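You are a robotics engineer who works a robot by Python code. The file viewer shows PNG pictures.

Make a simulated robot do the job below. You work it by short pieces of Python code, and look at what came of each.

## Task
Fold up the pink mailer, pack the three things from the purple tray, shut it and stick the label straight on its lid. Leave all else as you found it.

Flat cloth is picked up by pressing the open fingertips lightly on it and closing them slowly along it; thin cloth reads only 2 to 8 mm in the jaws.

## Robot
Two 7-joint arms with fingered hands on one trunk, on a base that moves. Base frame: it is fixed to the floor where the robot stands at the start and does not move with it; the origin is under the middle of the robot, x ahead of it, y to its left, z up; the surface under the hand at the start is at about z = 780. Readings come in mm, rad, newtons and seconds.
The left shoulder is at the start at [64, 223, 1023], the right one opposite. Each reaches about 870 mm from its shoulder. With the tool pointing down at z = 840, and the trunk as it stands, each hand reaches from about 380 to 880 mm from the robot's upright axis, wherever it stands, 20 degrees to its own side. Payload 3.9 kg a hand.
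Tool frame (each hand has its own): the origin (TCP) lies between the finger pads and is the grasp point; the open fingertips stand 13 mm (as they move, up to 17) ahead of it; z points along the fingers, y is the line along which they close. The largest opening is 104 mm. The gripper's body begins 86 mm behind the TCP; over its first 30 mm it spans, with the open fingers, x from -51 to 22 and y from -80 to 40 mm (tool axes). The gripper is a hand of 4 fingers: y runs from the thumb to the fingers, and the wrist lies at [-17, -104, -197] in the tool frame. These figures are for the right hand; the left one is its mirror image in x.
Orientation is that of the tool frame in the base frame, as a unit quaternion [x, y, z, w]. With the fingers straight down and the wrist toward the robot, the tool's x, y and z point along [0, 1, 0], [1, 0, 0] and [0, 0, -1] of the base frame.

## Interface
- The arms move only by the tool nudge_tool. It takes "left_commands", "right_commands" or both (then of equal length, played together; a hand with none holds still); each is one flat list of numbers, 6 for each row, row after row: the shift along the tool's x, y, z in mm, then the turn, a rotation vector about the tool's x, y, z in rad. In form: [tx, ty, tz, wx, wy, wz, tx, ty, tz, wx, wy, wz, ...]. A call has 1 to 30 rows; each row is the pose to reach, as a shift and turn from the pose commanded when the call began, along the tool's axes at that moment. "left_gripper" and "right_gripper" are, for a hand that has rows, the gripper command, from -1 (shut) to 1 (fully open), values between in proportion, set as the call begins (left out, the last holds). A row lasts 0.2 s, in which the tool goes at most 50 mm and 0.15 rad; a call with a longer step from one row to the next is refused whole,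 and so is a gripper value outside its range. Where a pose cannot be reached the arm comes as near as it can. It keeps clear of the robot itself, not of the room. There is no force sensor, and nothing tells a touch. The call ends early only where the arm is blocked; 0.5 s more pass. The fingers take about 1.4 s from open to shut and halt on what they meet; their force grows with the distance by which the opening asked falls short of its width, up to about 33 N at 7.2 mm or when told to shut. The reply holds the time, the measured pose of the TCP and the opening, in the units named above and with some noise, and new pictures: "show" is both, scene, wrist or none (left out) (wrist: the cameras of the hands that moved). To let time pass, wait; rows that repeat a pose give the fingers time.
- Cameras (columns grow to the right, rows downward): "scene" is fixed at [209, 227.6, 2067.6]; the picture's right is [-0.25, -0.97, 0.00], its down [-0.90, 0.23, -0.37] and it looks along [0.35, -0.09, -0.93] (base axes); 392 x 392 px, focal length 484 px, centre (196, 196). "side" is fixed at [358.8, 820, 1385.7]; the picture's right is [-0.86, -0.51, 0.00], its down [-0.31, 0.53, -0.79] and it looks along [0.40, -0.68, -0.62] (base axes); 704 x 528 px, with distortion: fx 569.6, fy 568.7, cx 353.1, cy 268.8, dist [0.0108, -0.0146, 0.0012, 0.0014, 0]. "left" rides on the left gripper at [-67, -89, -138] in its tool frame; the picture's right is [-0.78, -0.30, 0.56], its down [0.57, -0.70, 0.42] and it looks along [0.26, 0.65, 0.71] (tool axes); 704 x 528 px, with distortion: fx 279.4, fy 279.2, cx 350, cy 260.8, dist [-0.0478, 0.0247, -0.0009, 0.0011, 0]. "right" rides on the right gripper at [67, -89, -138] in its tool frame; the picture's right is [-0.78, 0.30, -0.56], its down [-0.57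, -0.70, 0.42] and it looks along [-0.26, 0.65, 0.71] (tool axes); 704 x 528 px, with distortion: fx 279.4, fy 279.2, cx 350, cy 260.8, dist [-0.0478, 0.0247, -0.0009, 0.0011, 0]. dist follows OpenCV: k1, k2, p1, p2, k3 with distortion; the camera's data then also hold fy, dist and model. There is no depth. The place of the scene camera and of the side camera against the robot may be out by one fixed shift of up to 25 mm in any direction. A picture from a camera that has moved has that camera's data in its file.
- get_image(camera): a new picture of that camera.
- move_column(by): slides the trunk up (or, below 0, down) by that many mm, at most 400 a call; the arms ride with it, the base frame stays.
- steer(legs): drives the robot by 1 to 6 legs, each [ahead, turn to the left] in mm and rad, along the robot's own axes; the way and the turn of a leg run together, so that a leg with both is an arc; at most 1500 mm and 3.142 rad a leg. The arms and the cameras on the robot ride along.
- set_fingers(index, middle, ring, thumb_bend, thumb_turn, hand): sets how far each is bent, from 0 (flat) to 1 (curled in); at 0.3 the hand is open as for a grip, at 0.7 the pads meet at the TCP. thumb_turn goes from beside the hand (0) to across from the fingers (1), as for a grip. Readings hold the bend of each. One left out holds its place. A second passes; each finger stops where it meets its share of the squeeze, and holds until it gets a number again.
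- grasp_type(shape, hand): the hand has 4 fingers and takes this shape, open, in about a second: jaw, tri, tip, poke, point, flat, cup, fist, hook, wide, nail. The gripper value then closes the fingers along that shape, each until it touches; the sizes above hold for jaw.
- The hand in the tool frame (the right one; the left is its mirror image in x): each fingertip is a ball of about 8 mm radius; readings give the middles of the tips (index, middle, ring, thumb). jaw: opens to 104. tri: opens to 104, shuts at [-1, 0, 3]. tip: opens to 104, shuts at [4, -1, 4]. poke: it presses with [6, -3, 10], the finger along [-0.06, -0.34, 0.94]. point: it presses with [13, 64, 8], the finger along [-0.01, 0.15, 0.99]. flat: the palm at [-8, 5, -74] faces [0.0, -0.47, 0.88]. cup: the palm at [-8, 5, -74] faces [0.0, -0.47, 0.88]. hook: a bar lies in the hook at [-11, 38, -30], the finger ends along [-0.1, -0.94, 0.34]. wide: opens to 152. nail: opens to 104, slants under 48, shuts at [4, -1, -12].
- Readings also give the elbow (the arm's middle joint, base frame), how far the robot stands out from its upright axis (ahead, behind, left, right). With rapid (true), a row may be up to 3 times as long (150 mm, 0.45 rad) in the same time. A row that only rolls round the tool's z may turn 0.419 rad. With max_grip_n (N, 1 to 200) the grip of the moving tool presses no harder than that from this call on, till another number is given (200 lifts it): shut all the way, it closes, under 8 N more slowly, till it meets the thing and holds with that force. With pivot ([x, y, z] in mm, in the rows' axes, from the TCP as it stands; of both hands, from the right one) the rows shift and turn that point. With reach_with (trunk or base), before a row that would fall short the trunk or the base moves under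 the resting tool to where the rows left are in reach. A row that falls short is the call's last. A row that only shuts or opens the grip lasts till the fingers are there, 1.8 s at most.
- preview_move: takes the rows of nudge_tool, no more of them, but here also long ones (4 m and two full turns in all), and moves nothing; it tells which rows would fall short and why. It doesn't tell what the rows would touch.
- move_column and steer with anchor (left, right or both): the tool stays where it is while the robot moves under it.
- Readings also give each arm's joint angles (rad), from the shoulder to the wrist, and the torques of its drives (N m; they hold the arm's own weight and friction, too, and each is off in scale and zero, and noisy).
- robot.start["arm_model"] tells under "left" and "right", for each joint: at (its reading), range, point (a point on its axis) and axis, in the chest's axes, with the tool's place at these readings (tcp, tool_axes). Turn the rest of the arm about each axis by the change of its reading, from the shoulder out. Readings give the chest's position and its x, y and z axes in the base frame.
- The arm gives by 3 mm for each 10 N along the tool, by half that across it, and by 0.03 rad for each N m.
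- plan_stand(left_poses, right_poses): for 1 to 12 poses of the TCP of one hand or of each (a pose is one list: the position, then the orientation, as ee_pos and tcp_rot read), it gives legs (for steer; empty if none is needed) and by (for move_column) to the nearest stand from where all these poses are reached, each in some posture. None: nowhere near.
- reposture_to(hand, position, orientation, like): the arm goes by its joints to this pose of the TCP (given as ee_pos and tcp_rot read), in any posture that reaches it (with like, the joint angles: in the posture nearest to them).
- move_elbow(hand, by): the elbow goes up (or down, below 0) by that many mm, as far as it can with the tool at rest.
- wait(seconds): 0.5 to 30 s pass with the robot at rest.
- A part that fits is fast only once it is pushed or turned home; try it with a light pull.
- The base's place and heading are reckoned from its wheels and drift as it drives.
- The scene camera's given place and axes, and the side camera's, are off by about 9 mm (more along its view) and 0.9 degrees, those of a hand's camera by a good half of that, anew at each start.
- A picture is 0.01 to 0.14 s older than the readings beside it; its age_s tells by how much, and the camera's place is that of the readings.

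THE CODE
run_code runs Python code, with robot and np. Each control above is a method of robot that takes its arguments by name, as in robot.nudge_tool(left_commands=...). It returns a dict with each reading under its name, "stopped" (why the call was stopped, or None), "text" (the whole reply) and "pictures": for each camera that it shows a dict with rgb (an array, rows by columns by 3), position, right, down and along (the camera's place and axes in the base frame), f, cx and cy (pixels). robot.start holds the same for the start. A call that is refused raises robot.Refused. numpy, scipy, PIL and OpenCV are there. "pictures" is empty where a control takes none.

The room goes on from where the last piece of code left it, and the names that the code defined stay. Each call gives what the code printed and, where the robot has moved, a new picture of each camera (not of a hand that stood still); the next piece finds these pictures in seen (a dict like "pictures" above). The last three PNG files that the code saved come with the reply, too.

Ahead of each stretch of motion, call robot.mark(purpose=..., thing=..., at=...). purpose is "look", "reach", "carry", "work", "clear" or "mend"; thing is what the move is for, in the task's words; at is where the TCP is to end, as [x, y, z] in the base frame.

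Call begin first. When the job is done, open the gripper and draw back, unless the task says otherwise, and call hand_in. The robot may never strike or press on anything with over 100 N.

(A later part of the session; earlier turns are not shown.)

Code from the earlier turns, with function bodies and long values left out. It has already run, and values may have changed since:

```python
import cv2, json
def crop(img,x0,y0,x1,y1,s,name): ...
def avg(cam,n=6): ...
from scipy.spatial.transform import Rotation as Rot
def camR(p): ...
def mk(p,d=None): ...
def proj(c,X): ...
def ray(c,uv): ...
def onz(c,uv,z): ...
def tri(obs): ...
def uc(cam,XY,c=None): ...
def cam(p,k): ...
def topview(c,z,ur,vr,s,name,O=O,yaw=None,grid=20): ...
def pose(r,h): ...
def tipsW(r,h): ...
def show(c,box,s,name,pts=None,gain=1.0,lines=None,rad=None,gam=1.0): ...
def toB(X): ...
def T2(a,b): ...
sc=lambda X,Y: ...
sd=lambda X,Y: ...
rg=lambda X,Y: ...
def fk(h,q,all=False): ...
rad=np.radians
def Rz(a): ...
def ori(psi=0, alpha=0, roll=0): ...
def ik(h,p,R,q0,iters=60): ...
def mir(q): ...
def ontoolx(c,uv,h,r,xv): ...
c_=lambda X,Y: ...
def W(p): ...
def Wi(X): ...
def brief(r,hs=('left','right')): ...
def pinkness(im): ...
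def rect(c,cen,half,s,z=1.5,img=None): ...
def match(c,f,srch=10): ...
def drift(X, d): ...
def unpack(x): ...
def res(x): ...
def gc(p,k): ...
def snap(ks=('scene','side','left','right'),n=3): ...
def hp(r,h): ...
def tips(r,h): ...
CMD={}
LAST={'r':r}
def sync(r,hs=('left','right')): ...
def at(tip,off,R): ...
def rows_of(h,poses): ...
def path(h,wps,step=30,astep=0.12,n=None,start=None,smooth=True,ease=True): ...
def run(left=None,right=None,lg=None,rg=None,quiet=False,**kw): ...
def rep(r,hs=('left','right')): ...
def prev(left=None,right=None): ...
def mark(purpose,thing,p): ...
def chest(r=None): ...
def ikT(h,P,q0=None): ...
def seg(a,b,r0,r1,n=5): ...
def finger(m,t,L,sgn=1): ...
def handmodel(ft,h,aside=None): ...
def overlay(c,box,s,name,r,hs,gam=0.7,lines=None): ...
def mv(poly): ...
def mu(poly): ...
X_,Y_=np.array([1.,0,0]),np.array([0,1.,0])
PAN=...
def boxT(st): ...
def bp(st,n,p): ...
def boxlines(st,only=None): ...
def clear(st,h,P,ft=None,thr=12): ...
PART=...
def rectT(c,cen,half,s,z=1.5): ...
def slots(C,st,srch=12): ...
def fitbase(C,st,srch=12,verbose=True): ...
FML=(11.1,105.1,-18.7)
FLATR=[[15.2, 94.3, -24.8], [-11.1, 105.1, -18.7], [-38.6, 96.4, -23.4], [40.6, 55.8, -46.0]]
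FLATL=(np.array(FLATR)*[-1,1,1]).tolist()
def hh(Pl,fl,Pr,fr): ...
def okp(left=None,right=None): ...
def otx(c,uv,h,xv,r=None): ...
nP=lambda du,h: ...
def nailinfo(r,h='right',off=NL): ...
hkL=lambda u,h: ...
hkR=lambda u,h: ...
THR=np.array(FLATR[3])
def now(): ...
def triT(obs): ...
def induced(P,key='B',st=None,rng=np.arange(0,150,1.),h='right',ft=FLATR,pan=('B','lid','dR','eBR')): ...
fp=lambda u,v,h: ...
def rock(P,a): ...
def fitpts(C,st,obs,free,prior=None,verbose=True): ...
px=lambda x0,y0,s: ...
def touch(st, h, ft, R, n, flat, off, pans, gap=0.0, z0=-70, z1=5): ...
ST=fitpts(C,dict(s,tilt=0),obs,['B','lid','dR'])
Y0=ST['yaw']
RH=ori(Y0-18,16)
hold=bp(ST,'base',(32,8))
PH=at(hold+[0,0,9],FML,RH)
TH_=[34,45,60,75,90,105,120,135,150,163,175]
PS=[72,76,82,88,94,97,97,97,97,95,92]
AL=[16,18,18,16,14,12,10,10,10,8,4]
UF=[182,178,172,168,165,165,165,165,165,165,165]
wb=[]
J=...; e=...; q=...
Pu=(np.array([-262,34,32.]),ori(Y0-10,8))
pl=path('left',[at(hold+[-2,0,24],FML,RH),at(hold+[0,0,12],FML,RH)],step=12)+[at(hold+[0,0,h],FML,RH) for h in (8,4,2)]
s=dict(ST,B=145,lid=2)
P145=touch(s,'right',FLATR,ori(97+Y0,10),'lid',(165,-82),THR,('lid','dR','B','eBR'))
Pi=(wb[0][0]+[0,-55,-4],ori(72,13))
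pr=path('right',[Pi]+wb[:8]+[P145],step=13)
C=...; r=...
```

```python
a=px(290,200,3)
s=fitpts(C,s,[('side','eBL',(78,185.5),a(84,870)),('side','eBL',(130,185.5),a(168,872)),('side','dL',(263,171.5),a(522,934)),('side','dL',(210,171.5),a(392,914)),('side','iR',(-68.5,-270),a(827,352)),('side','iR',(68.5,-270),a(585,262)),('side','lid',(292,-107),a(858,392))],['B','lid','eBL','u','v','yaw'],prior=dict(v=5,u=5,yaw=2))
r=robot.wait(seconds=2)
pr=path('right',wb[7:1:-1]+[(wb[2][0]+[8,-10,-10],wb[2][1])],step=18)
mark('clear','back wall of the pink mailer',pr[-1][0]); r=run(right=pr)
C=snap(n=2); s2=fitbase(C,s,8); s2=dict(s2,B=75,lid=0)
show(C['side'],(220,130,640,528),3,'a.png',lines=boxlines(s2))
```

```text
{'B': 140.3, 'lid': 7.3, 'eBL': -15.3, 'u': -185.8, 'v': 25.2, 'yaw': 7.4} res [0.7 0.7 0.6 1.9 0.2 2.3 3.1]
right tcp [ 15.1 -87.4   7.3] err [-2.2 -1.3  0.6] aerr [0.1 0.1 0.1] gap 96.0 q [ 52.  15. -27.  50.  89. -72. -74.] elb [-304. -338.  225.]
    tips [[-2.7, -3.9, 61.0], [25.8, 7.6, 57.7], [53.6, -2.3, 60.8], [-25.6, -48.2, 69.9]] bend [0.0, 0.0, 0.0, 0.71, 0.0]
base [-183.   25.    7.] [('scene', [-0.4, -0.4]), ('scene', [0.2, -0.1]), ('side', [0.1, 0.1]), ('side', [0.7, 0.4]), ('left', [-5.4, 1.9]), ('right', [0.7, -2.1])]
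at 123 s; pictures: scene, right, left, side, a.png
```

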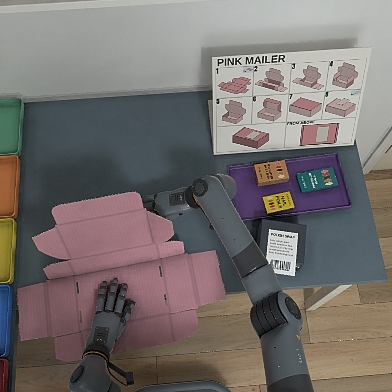

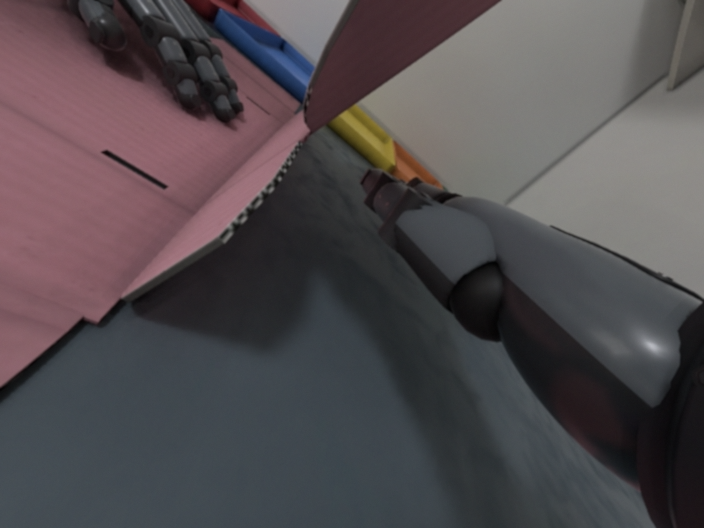

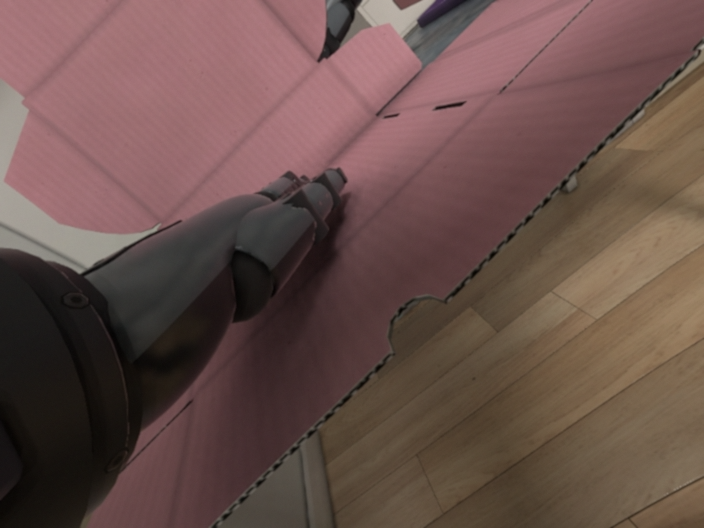

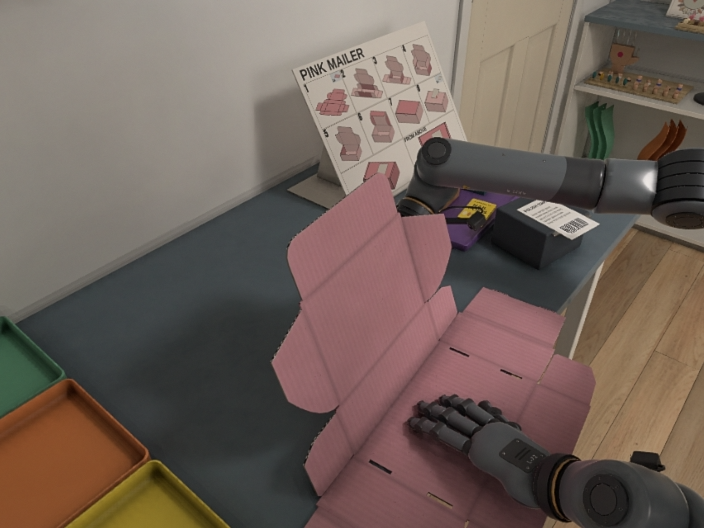

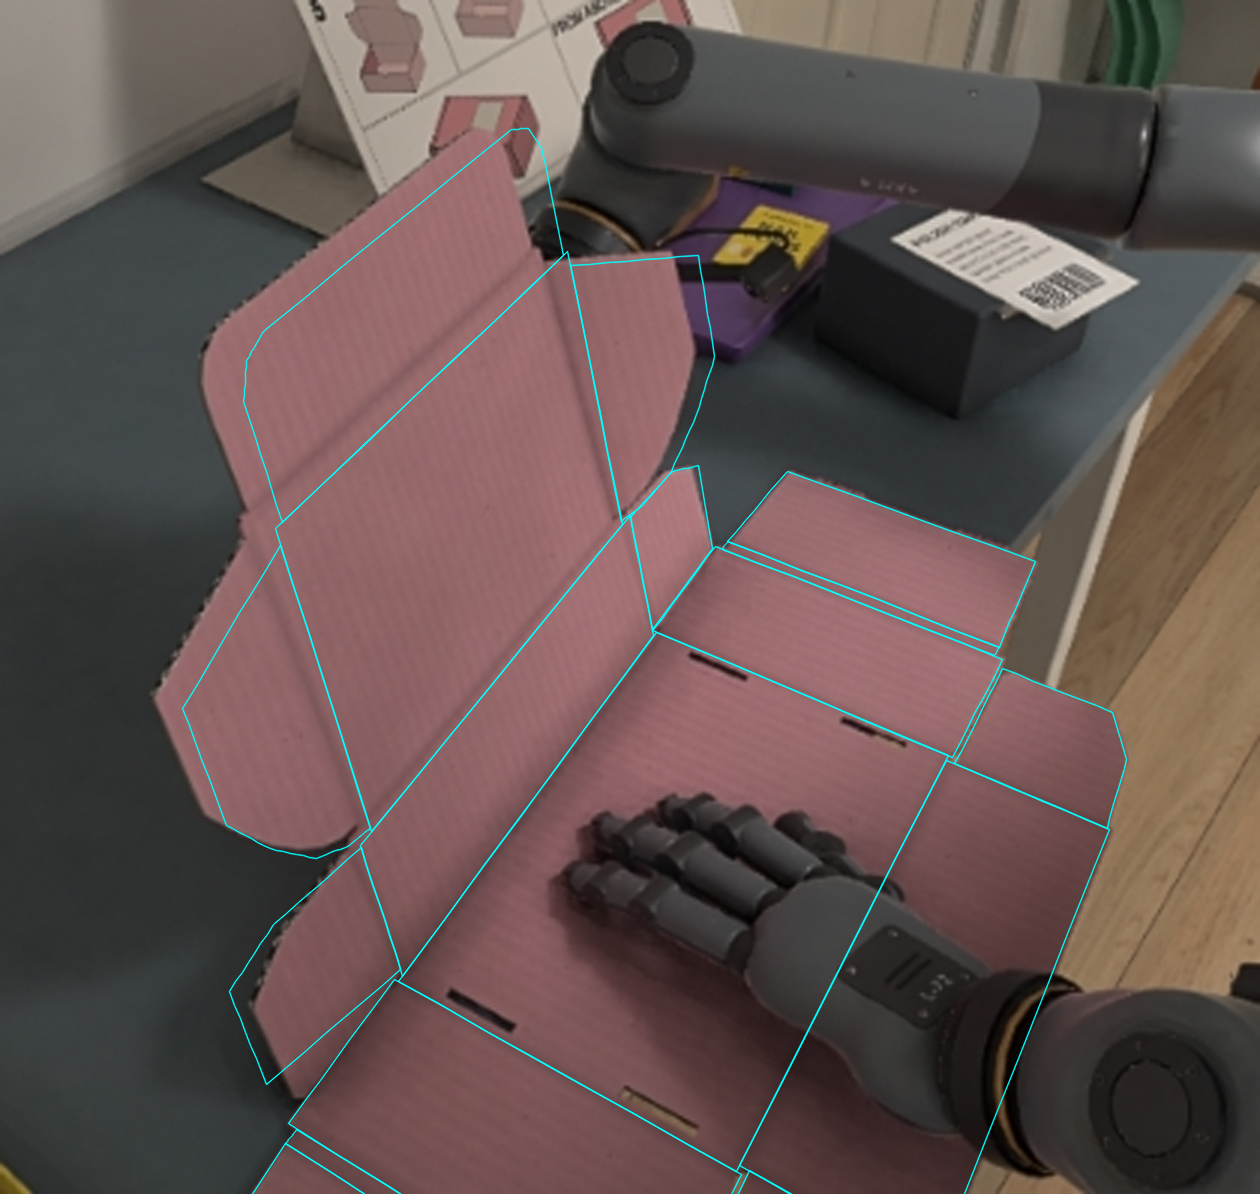

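```python
a=px(220,130,3)
obs=[('side','dR',(263,-171.5),a(671,251)),('side','dR',(210,-171.5),a(696,350)),('side','dL',(263,171.5),a(155,697)),('side','dL',(210,171.5),a(206,817)),('side','eBL',(130,185.5),a(253,1005)),('side','eBL',(78,185.5),a(297,1100)),('side','lid',(292,107),a(242,517)),('side','lid',(292,-107),a(540,250)),('side','eBR',(130,-185.5),a(692,466)),('side','B',(147,115),a(350,845)),('right','eBR',(130,-185.5),(222,239)),('right','eBR',(78,-185.5),(126,298))]
ST=fitpts(C,dict(s2,eBL=0),obs,['B','lid','dR','eBL','eBR','dL'])
show(C['right'],(60,60,380,340),5,'b.png',lines=boxlines(ST),gam=0.7)
print(np.linalg.norm(bp(ST,'eBR',(104,-185.5))-C['right']['t']))
```

```text
{'B': 72.7, 'lid': -2.4, 'dR': 27.6, 'eBL': -2.3, 'eBR': -3.6, 'dL': -1.5} res [ 0.6  0.1  1.5  0.8  1.   1.5  2.4  0.5  1.9  1.5  0.9 12.3]
104.07950806652025
at 123 s; pictures: b.png
```

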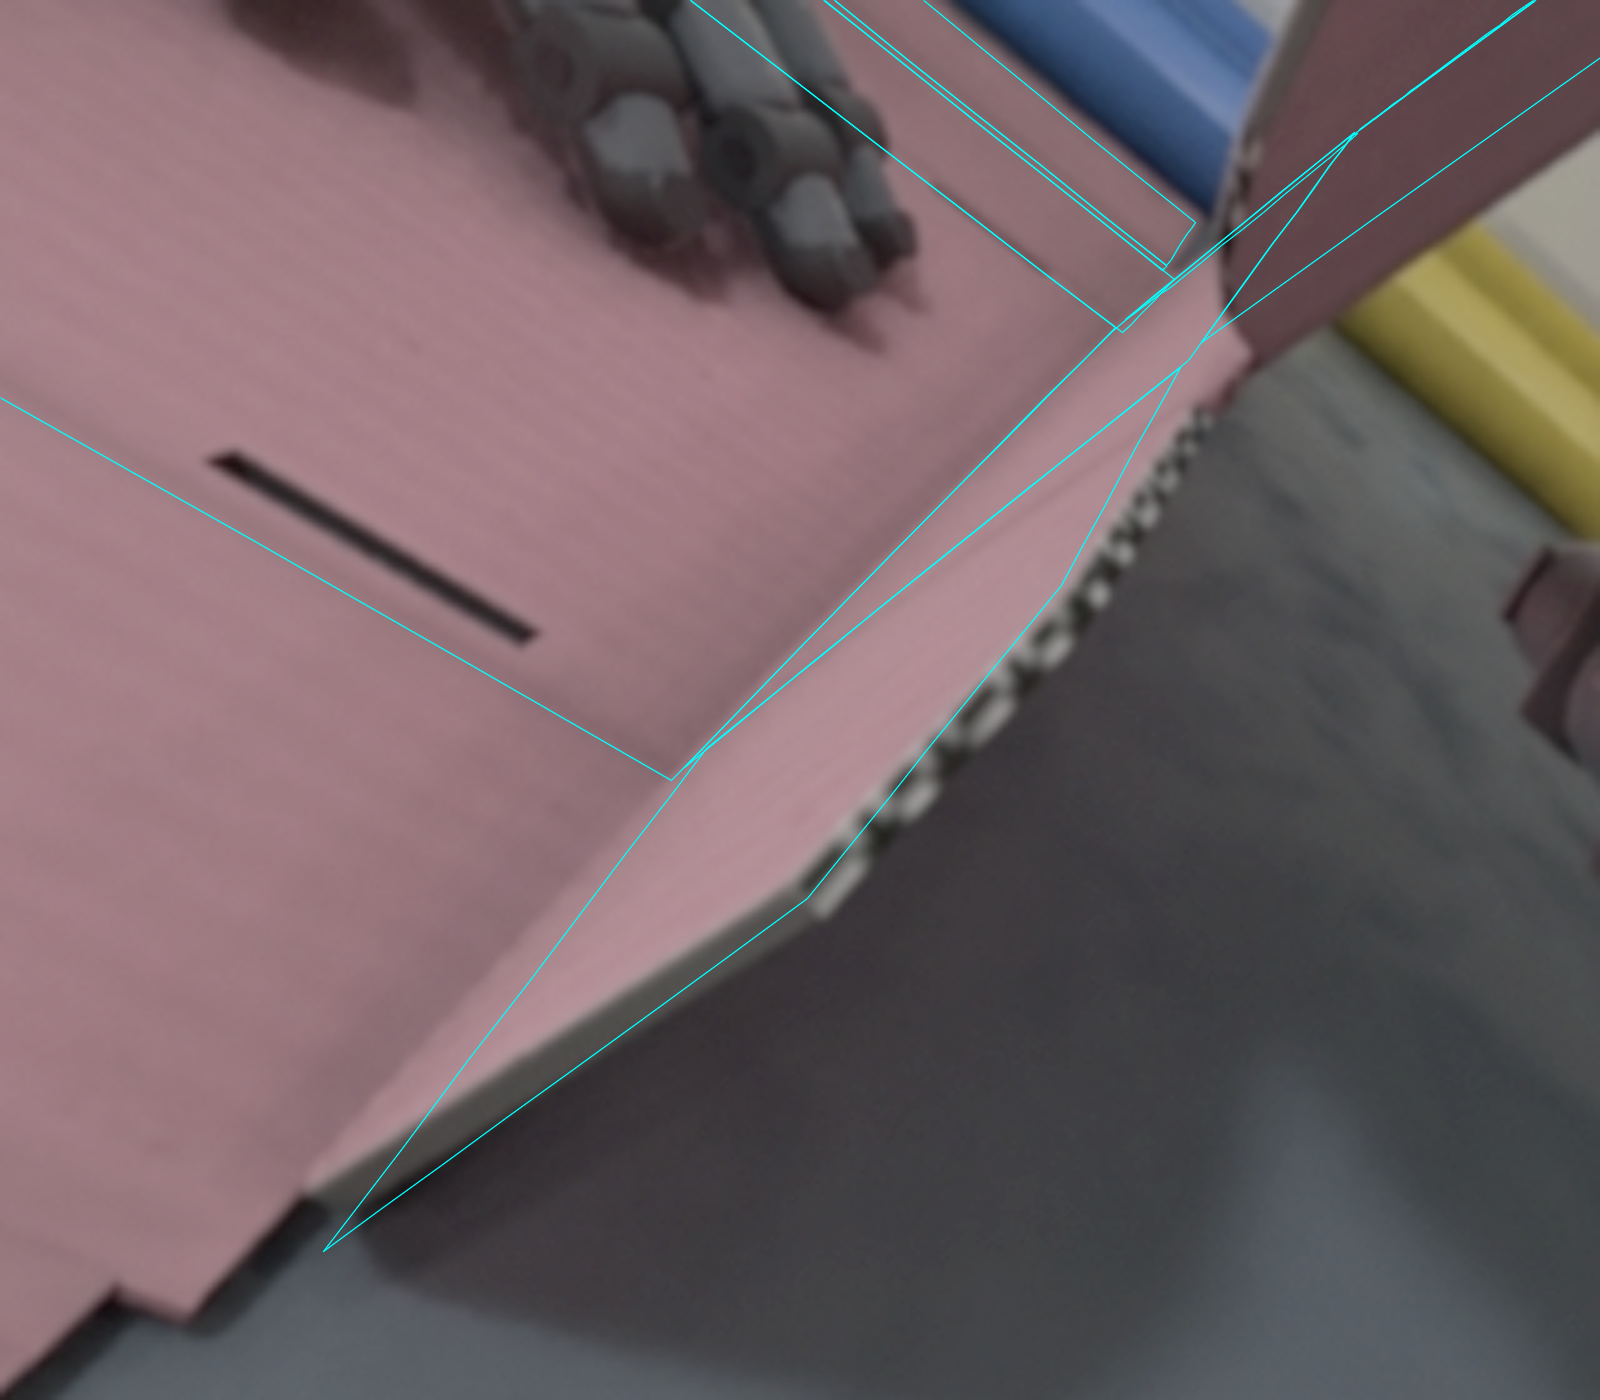

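```python
def boxT(st):
    R=Rz(st.get('yaw',0)); t=np.array([st.get('u',0),st.get('v',0),0.0])
    if st.get('tilt',0):
        Rt=Rot.from_rotvec(-Y_*rad(st['tilt'])).as_matrix(); pv=np.array([-203.,0,-1.5]); t=pv+Rt@(t-pv); R=Rt@R
    Tm={'base':(R,t)}
    for n,(pa,hp_,ax,poly) in PAN.items():
        if pa is None: continue
        Rp,tp_=Tm[pa]; Rl=Rot.from_rotvec(ax*rad(st.get(n,0))).as_matrix(); c=np.r_[hp_,0.]
        Tm[n]=(Rp@Rl,tp_+Rp@(c-Rl@c))
    return Tm
def clear(st,h,P,ft=None,thr=12):
    S_,rr=handmodel(ft if ft is not None else LAST['r'][h+'_fingertips'],h); X=P[0]+S_@P[1].T; out={}
    for n,(R,t) in boxT(st).items():
        Y=(X-t)@R; poly=np.array(PAN[n][3],np.float32)
        near=np.abs(Y[:,2])-rr-1.5<thr
        if not near.any(): continue
        d2=np.array([max(0,-cv2.pointPolygonTest(poly,(float(y[0]),float(y[1])),True)) if k else 999 for y,k in zip(Y,near)])
        d=np.hypot(d2,np.maximum(np.abs(Y[:,2])-1.5,0))-rr; i=d.argmin()
        if d[i]<thr: out[n]=(round(float(d[i]),1),PART[i],'in' if Y[i,2]>0 else 'out')
    for n,lo,hi in OBST:
        d=np.linalg.norm(np.maximum(np.maximum(lo-X,X-hi),0),axis=1)-rr
        if d.min()<thr: out[n]=(round(float(d.min()),1),PART[d.argmin()])
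    return out
OBST=[(n,np.array(a,float),np.array(b,float)) for n,a,b in [('table',(-204,-700,-70),(450,290,-1.5)),('printer',(-160,-480,0),(-15,-337,75)),('label',(-190,-430,70),(-55,-348,76)),('ptray',(-8,-640,0),(185,-292,13)),('brown',(90,-465,0),(165,-365,33)),('trays',(-640,283,-70),(450,640,24)),('sheet',(200,-700,0),(450,-255,300))]]
ST=dict(ST,eBL=-1,eBR=-1,dL=0,B=72,lid=-1.5); Y0=ST['yaw']
RH=ori(Y0-42,-35); hold=bp(ST,'base',(44,15))
PH=at(hold+[0,0,9.5],FML,RH); print(clear(dict(ST,F=140),'left',PH,FLATL,15),clear(dict(ST,F=125),'left',PH,FLATL,15))
q,e,ea,J,mg=ikT('left',PH,LAST['r']['left_joint angles']); print(np.degrees(q).round(),round(e),J[3],J[5])
RGR=np.array(FLATR[2]); wf=[]; q=np.array(LAST['r']['right_joint angles'])
for t,ps,al,rr_ in [(-10,72,42,50),(0,72,42,50),(20,72,42,50),(40,72,40,52),(60,72,36,55),(80,72,30,57),(100,72,24,58),(120,72,20,58),(133,72,18,58),(141,72,18,58)]:
    s=dict(ST,F=t)
    P=touch(s,'right',FLATR,ori(ps+Y0,al),'F',(-74-rr_,-88),RGR,('F','eFR')); wf.append(P)
    q,e,ea,J,mg=ikT('right',P,q)
    print(t,P[0],clear(s,'right',P,FLATR,8),'ik',round(e),np.degrees(q).round(),'wrist',J[5].round(),'elb',J[3].round(),hh(PH,FLATL,P,FLATR))
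```

```text
{'base': (0.0, 'm11', 'in'), 'F': (7.7, 't10', 'out'), 'B': (10.3, 'r11', 'in'), 'table': (3.0, 'm11')} {'base': (0.0, 'm11', 'in'), 'F': (12.9, 't9', 'in'), 'B': (10.3, 'r11', 'in'), 'table': (3.0, 'm11')}
[ 39.  67. -54. 130.  68. -87.  32.] 0 [-411.6  367.2  293.9] [-195.    89.8  275.4]
-10 [-340.3 -124.8 -106.2] {'F': (0.0, 'm11', 'out'), 'eFR': (5.6, 'r4', 'out')} ik 0 [-24.  27. -21. 111. 100. -56. -96.] wrist [-364. -333.  -30.] elb [-663. -437.  125.] (146, 't10', 'r11')
0 [-343.8 -125.2  -93.7] {'F': (0.0, 'm11', 'out'), 'eFR': (3.9, 'r8', 'out')} ik 0 [-25.  29. -21. 114. 100. -56. -95.] wrist [-367. -334.  -17.] elb [-669. -442.  130.] (142, 't10', 'r11')
20 [-344.  -125.2  -73.7] {'F': (0.0, 'r11', 'out'), 'eFR': (4.6, 'r8', 'out')} ik 0 [-26.  31. -21. 119. 100. -54. -91.] wrist [-367. -334.    3.] elb [-672. -451.  136.] (134, 't10', 'r11')
40 [-340.3 -127.5  -53.7] {'F': (0.0, 'r11', 'out'), 'eFR': (6.3, 'r8', 'out')} ik 0 [-26.  35. -22. 124.  97. -51. -85.] wrist [-363. -333.   30.] elb [-668. -468.  145.] (126, 't10', 'r11')
60 [-331.2 -131.5  -32.7] {'F': (0.0, 'r11', 'out'), 'eFR': (7.2, 'r8', 'out')} ik 0 [-23.  41. -24. 130.  92. -47. -75.] wrist [-353. -331.   65.] elb [-653. -493.  157.] (115, 't10', 'r11')
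80 [-316.3 -136.9  -14. ] {'F': (0.0, 'r11', 'out'), 'eFR': (7.9, 'r8', 'out')} ik 0 [-19.  46. -27. 134.  82. -44. -61.] wrist [-336. -325.  104.] elb [-626. -515.  168.] (101, 't9', 'r11')
100 [-297.8 -141.1   -1.8] {'F': (0.0, 'r11', 'out')} ik 0 [-13.  48. -29. 136.  73. -46. -48.] wrist [-315. -316.  135.] elb [-598. -523.  170.] (87, 't9', 'r11')
120 [-278.6 -142.6    0. ] {'F': (0.0, 'r11', 'out')} ik 0 [ -8.  48. -31. 135.  69. -50. -42.] wrist [-294. -308.  149.] elb [-574. -522.  166.] (77, 't10', 'r11')
133 [-267.2 -143.    -3.1] {'F': (0.0, 'r11', 'out')} ik 0 [ -5.  47. -32. 133.  68. -51. -39.] wrist [-281. -303.  152.] elb [-559. -520.  164.] (69, 't10', 'm11')
141 [-260.8 -142.2   -8.2] {'F': (0.0, 'r11', 'out')} ik 0 [ -3.  47. -33. 131.  68. -50. -40.] wrist [-275. -303.  147.] elb [-553. -519.  163.] (66, 't10', 'm11')
at 123 s; pictures: none, as the robot has not moved
```

```python
def minclear(st,h,pl,ft=None,skip=(),thr=12):
    best={}
    for i,P in enumerate(pl):
        for k,v in clear(st,h,P,ft,thr).items():
            if k not in skip and (k not in best or v[0]<best[k][0]): best[k]=(v[0],v[1],i)
    return best
P0=CMD['right']
pr=path('right',[(P0[0]+[0,-70,5],ori(85,12)),(np.array([-50,-275,70.]),ori(80,12)),(np.array([-220,-285,70.]),ori(76,22)),(np.array([-335,-275,-30.]),ori(76,36)),(wf[0][0]+[-15,-115,-8],wf[0][1]),(wf[0][0]+[0,0,-4],wf[0][1])],step=42)
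pl=path('left',[at(hold+[-14,8,34],FML,ori(-14,10)),at(hold+[-8,0,40],FML,ori(Y0-35,-25)),at(hold+[0,0,14],FML,RH)],step=15,astep=0.1)+[at(hold+[0,0,h],FML,RH) for h in (10,6,3.5)]
print(len(pr),len(pl),minclear(ST,'right',pr,FLATR),minclear(ST,'left',pl[2:-3],FLATL))
N=max(len(pl),len(pr)); print(min(hh(pl[min(i,len(pl)-1)],FLATL,pr[min(i,len(pr)-1)],FLATR) for i in range(N)), okp(left=pl,right=pr))
```

```text
22 18 {} {'base': (4.5, 'm11', 12), 'B': (11.7, 'r11', 12), 'table': (7.5, 'm11', 12)}
(145, 't10', 'r11') True
at 123 s; pictures: scene, side
```

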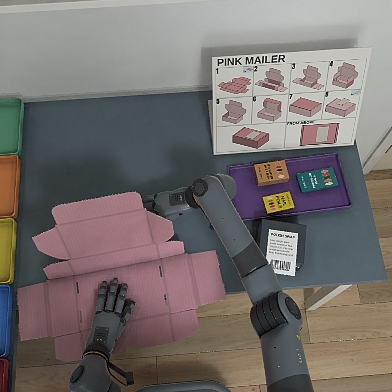

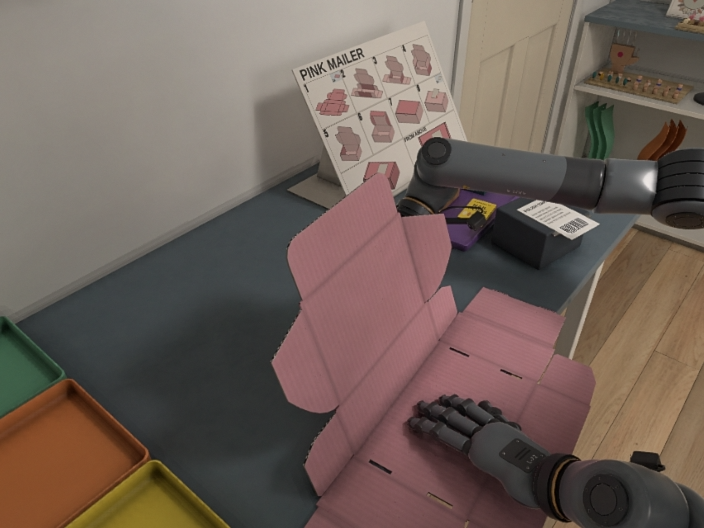

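```python
mark('reach','front wall of the pink mailer',pr[-1][0])
r=run(left=pl,right=pr)
p2=path('right',wf[1:],step=12,astep=0.08)
if not r['stopped'] and okp(right=p2):
    mark('work','front wall of the pink mailer',p2[-1][0]); r=run(right=p2)
    C=snap(n=2); s=fitbase(C,ST,8); s=dict(s,F=140)
    show(C['side'],(250,130,704,528),3,'a.png',lines=boxlines(s))
    show(C['right'],(0,0,704,528),2,'b.png',lines=boxlines(s),gam=0.7)
```

```text
left tcp [-226.8   92.7   52.4] err [0.  1.1 3.9] aerr [-0.5 -1.1 -0. ] gap 96.2 q [  19.   45.  -32.  128.   50. -106.   20.] elb [-452.  318.  179.]
    tips [[-160.1, 26.7, 19.2], [-140.0, 45.3, 9.3], [-131.4, 72.5, 16.3], [-190.4, 18.3, 60.1]] bend [0.01, 0.0, 0.01, 0.33, 0.0]
right tcp [-339.1 -123.1 -111.2] err [ 1.2  1.6 -1. ] aerr [0.2 0.  0.1] gap 96.0 q [-26.  22. -18. 110.  96. -61. -96.] elb [-671. -410.  114.]
    tips [[-345.9, -66.4, -28.1], [-315.6, -60.3, -26.5], [-290.4, -75.8, -27.8], [-376.9, -105.2, -38.0]] bend [0.0, 0.0, 0.0, 0.71, 0.0]
right tcp [-265.2 -142.9   -8.8] err [-4.4 -0.6 -0.6] aerr [ 0.1 -0.3  0.4] gap 96.0 q [-11.  32. -24. 131.  63. -65. -47.] elb [-591. -460.  122.]
    tips [[-267.4, -57.5, 44.8], [-237.2, -51.5, 41.7], [-212.4, -67.3, 40.9], [-298.2, -96.7, 53.6]] bend [0.0, 0.0, 0.0, 0.71, 0.0]
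few slots []
at 132 s; pictures: scene, right, left, side, a.png, b.png
```

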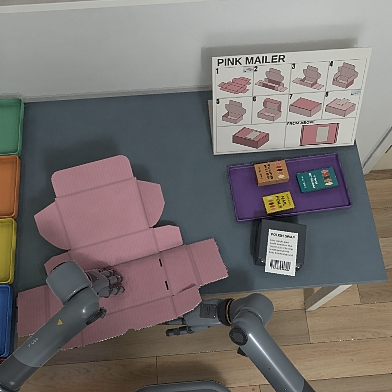

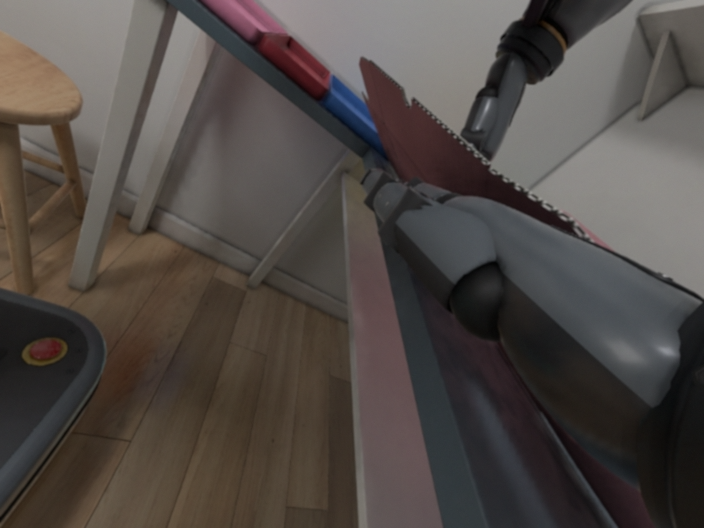

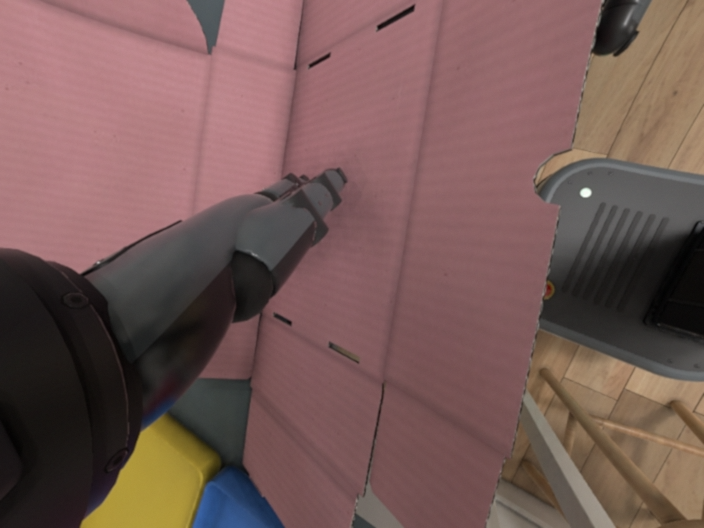

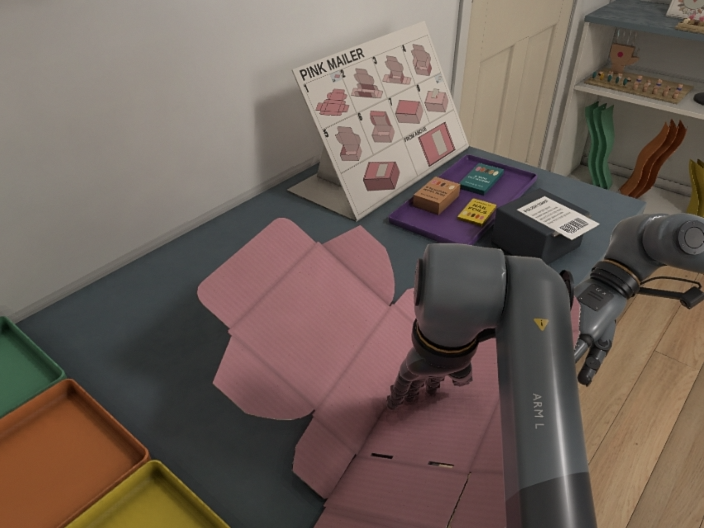

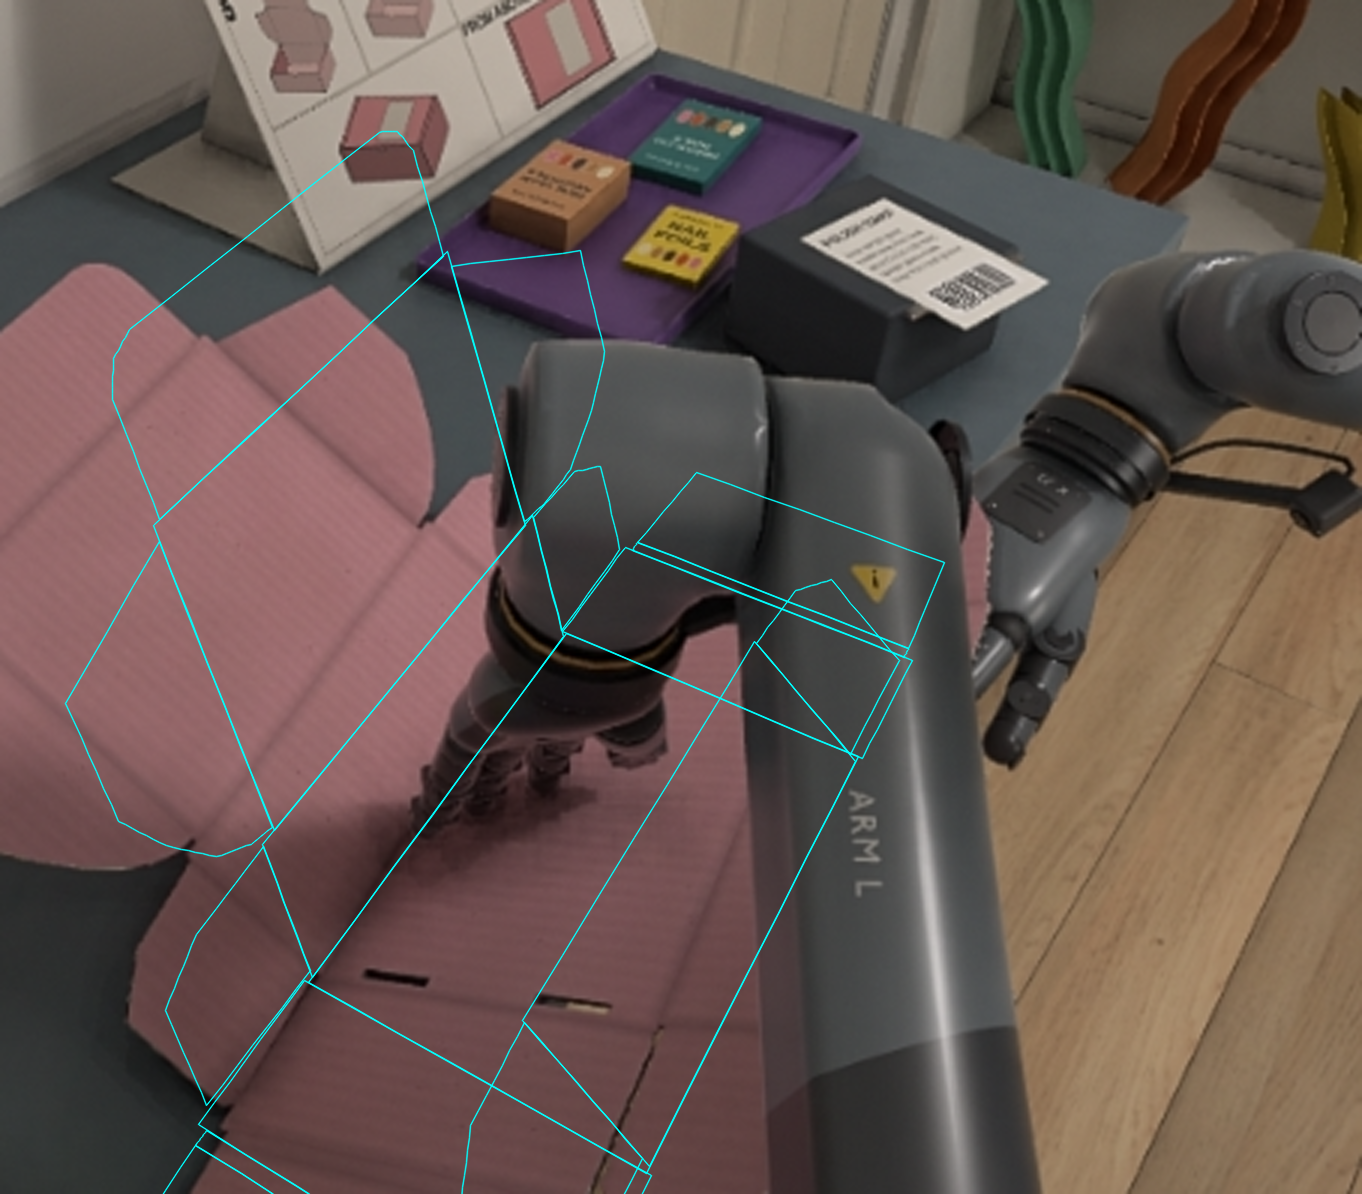

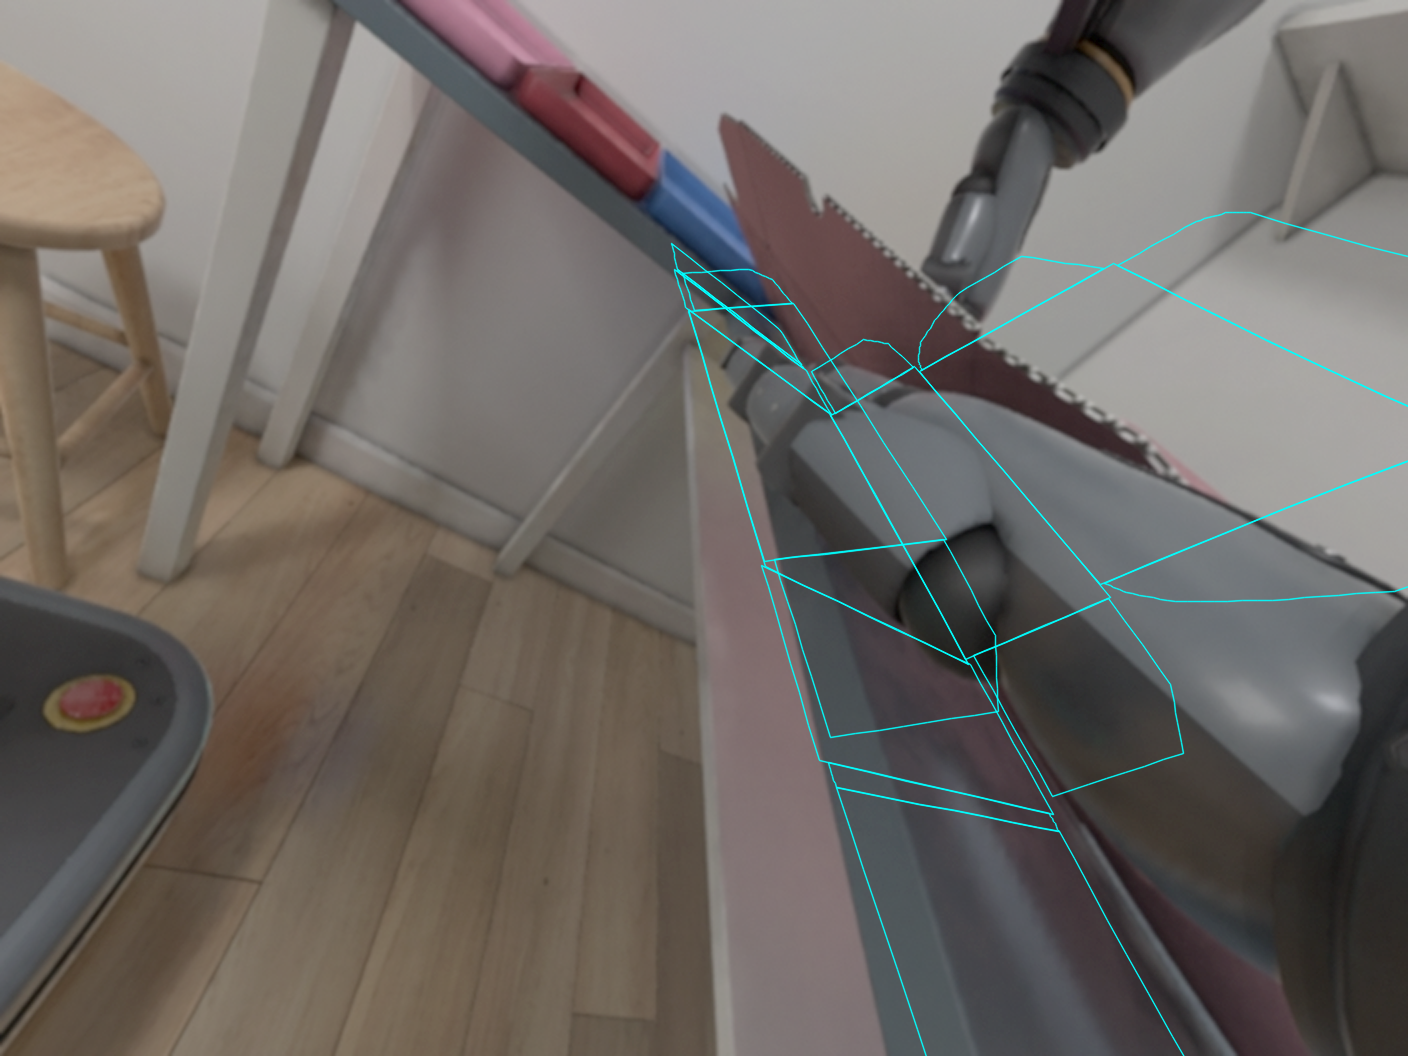

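```python
def boxT(st):
    R=Rz(st.get('yaw',0)); t=np.array([st.get('u',0),st.get('v',0),st.get('h',0.0)])
    if st.get('pitch',0):
        Rt=Rot.from_rotvec(Y_*rad(st['pitch'])).as_matrix(); pv=np.array([74.,0,0]); t=t+R@(pv-Rt@pv); R=R@Rt
    if st.get('roll',0): R=R@Rot.from_rotvec(X_*rad(st['roll'])).as_matrix()
    if st.get('tilt',0):
        Rt=Rot.from_rotvec(-Y_*rad(st['tilt'])).as_matrix(); pv=np.array([-203.,0,-1.5]); t=pv+Rt@(t-pv); R=Rt@R
    Tm={'base':(R,t)}
    for n,(pa,hp_,ax,poly) in PAN.items():
        if pa is None: continue
        Rp,tp_=Tm[pa]; Rl=Rot.from_rotvec(ax*rad(st.get(n,0))).as_matrix(); c=np.r_[hp_,0.]
        Tm[n]=(Rp@Rl,tp_+Rp@(c-Rl@c))
    return Tm
a=px(250,130,3)
obs=[('side','base',(39.3,112.1),a(396,978)),('side','base',(-39.3,112.1),a(575,1004)),('side','dR',(263,-171.5),a(330,287)),('side','lid',(292,-107),a(205,337)),('side','eBL',(130,185.5),a(128,1018)),('side','dL',(263,171.5),(213,382)),
('left','base',(39.3,112.1),(283,319)),('left','base',(-39.3,112.1),(344,352)),('left','base',(39.3,-112.1),(319,60)),('left','base',(-39.3,-112.1),(395,17)),('left','F',(-147,11),(559,206)),('left','F',(-147,-11),(574,148)),('scene','iR',(68.5,-270),(214,238)),('scene','iR',(-68.5,-270),(228,275)),('scene','iL',(68.5,270),(19,293)),('scene','eFR',(-130,-185.5),(201,301))]
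s=fitpts(C,dict(ST,pitch=20,yaw=15,F=20),obs,['u','v','yaw','pitch','roll','F','B'])
print(bp(s,'iL',(68,273)),bp(s,'iL',(-68,273)),clear(s,'right',CMD['right'],FLATR,10))
show(C['scene'],(0,140,280,370),5,'a.png',lines=boxlines(s))
show(C['left'],(0,0,704,528),2,'b.png',lines=boxlines(s),gam=0.7)
```

```text
{'u': -174.4, 'v': 16.8, 'yaw': 11.7, 'pitch': 26.2, 'roll': -0.4, 'F': 4.7, 'B': 60.9} res [0.4 2.2 0.9 0.3 1.2 2.  1.1 0.4 1.4 0.3 1.4 2.6 0.7 1.5 1.2 3.7]
[-163.4  297.9    1.1] [-282.9  273.1   61.2] {'base': (0.6, 'r5', 'out'), 'F': (0.0, 'r5', 'out'), 'eFR': (-8.9, 'palm', 'out'), 'oR': (0.7, 'r4', 'out')}
at 132 s; pictures: a.png, b.png
```

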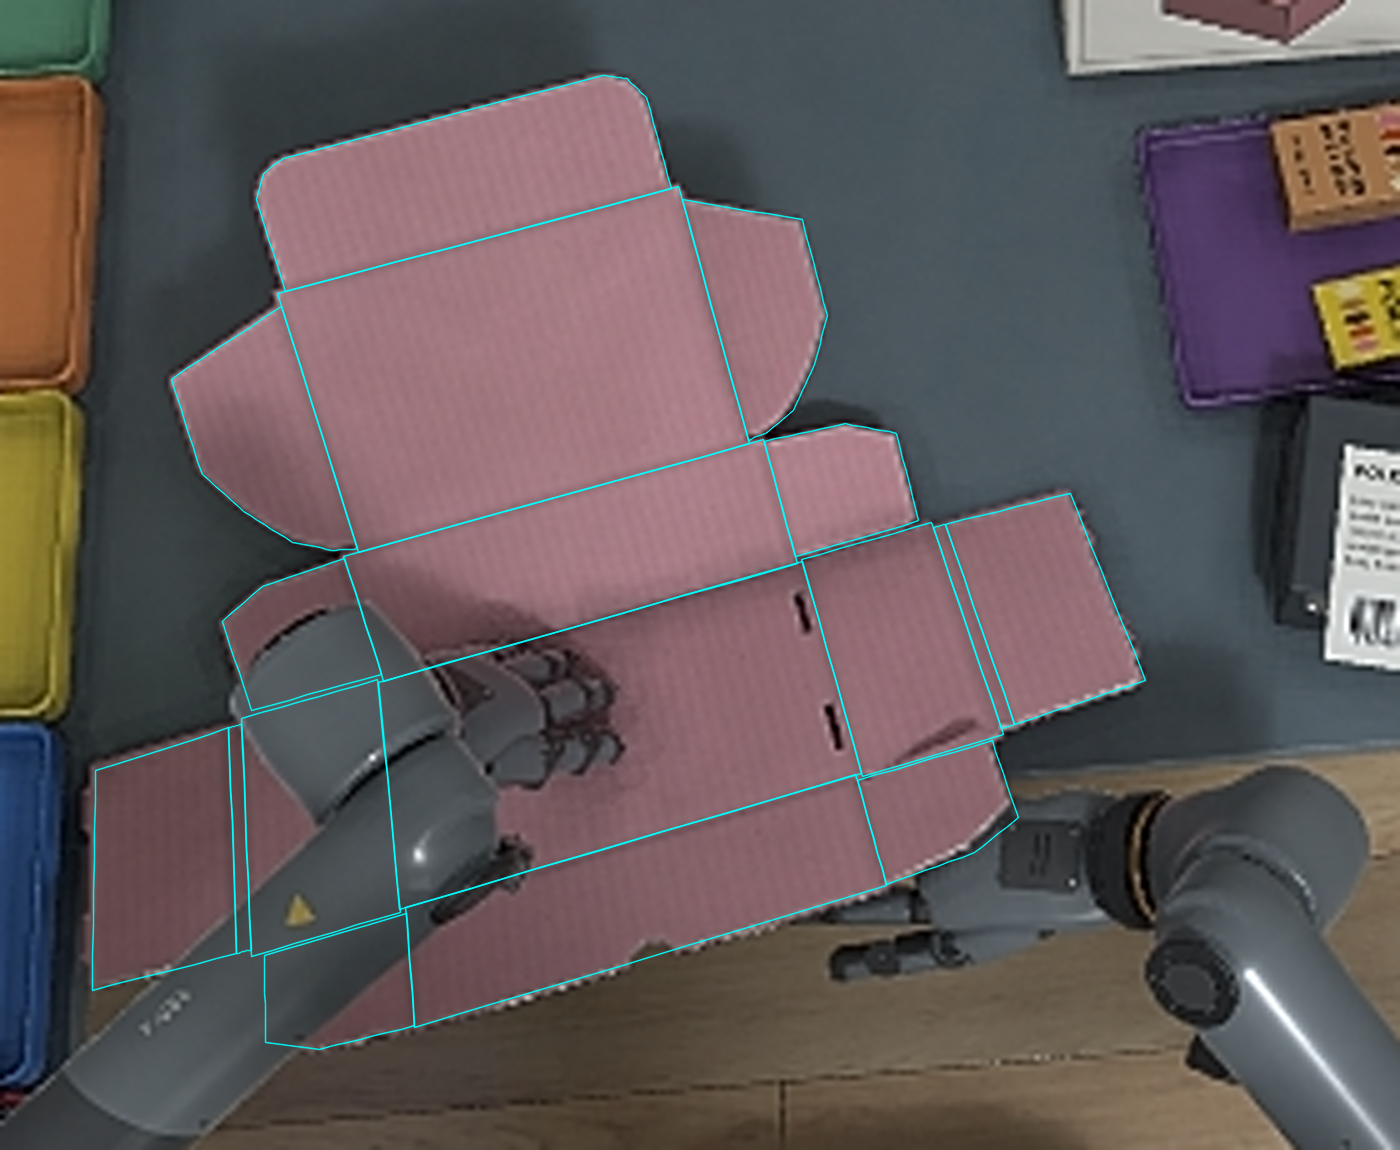

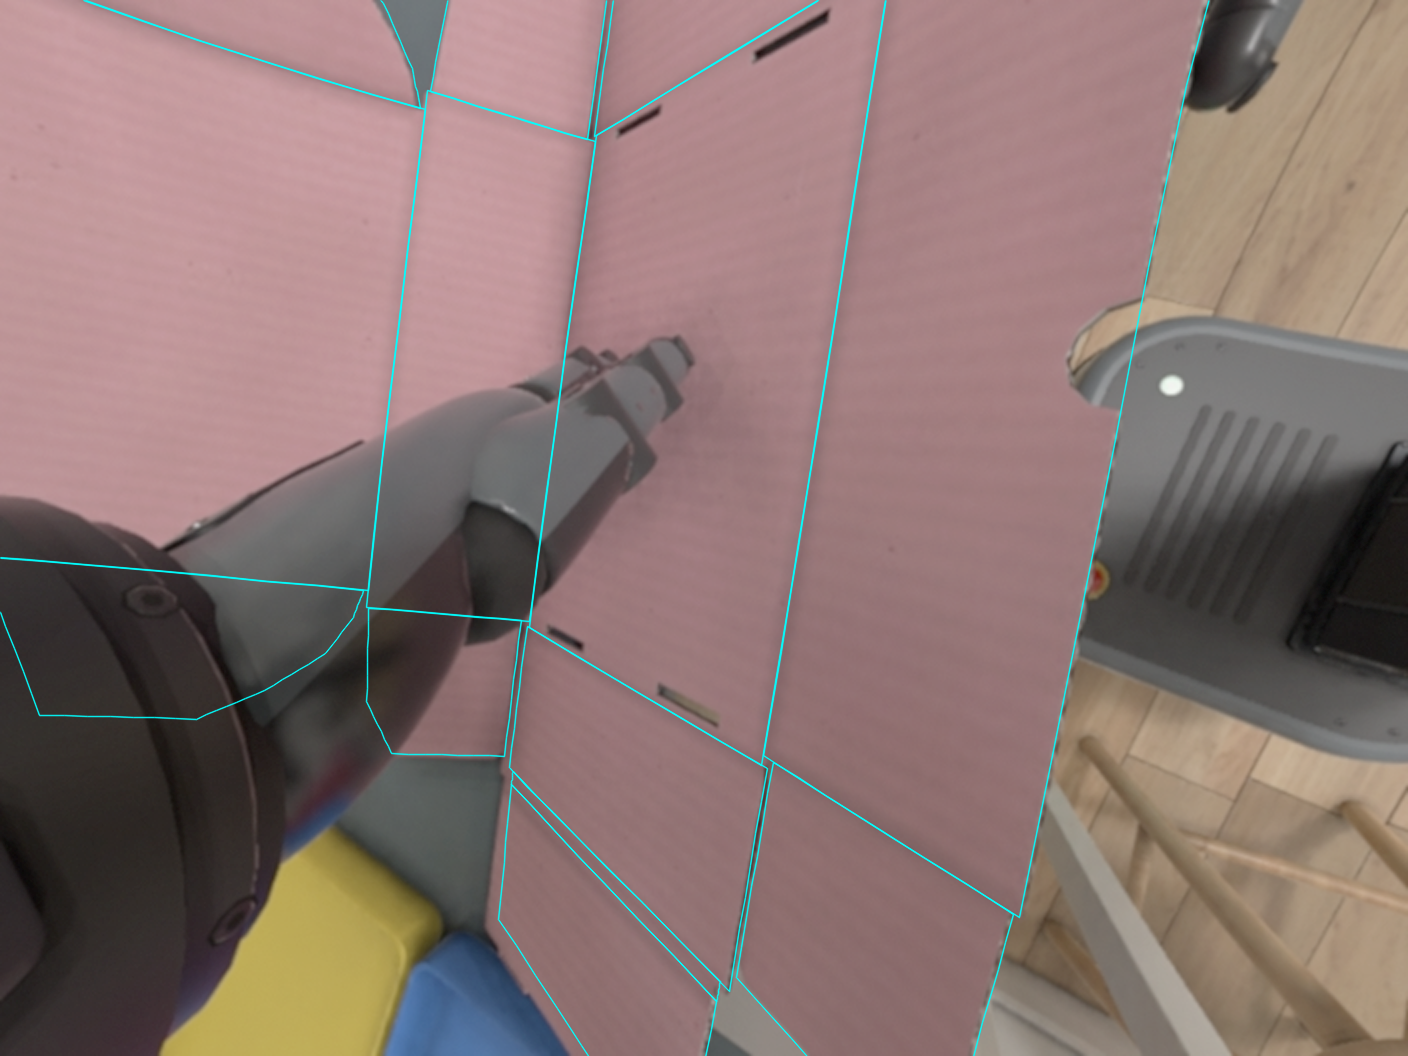

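```python
p2=path('right',wf[-2::-1],step=14,astep=0.08)
mark('mend','front wall of the pink mailer',p2[-1][0]); r=run(right=p2)
C=snap(n=2); ST=fitbase(C,dict(ST,u=s['u'],v=s['v'],yaw=s['yaw']),12); ST=fitbase(C,ST,5)
show(C['scene'],(0,140,280,370),5,'a.png',lines=boxlines(ST))
show(C['left'],(0,0,704,528),2,'b.png',lines=boxlines(ST),gam=0.7)
Y0=ST['yaw']
for ps,al in [(-5,-48),(-15,-45),(-10,-40)]:
    RH=ori(Y0+ps,al); hold=bp(ST,'base',(12,0)); PH=at(hold+[0,0,9.5],FML,RH)
    q,e,ea,J,mg=ikT('left',PH,LAST['r']['left_joint angles']); print(np.degrees(q).round(),round(e),J[3],J[5],[clear(dict(ST,F=t),'left',PH,FLATL,12).get('F') for t in (110,120,130,140)],okp(left=[PH]))
```

```text
right tcp [-341.4 -125.3 -105. ] err [-1.  -0.6  1.2] aerr [ 0.1 -0.   0.3] gap 96.0 q [-26.  24. -19. 112.  98. -60. -96.] elb [-670. -423.  120.]
    tips [[-348.5, -68.5, -22.0], [-318.2, -62.3, -20.3], [-293.8, -77.6, -22.2], [-379.4, -107.5, -31.8]] bend [0.0, 0.0, 0.0, 0.71, 0.0]
few slots []
few slots []
[ 60.  60. -68. 124.  87. -87.  81.] 0 [-345.8  327.   330.9] [-171.2   23.9  284.2] [None, None, None, None] True
[ 58.  61. -69. 126.  83. -87.  72.] 0 [-352.2  333.1  330.3] [-184.6   26.2  283.4] [None, (11.8, 't10', 'in'), (4.9, 't10', 'in'), (7.8, 't10', 'out')] True
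[ 53.  61. -66. 131.  74. -88.  80.] 0 [-364.6  338.5  310.2] [-208.9   23.5  280.4] [None, (10.0, 't9', 'in'), (3.5, 't10', 'in'), (6.2, 't10', 'out')] True
at 135 s; pictures: scene, right, left, side, a.png, b.png
```

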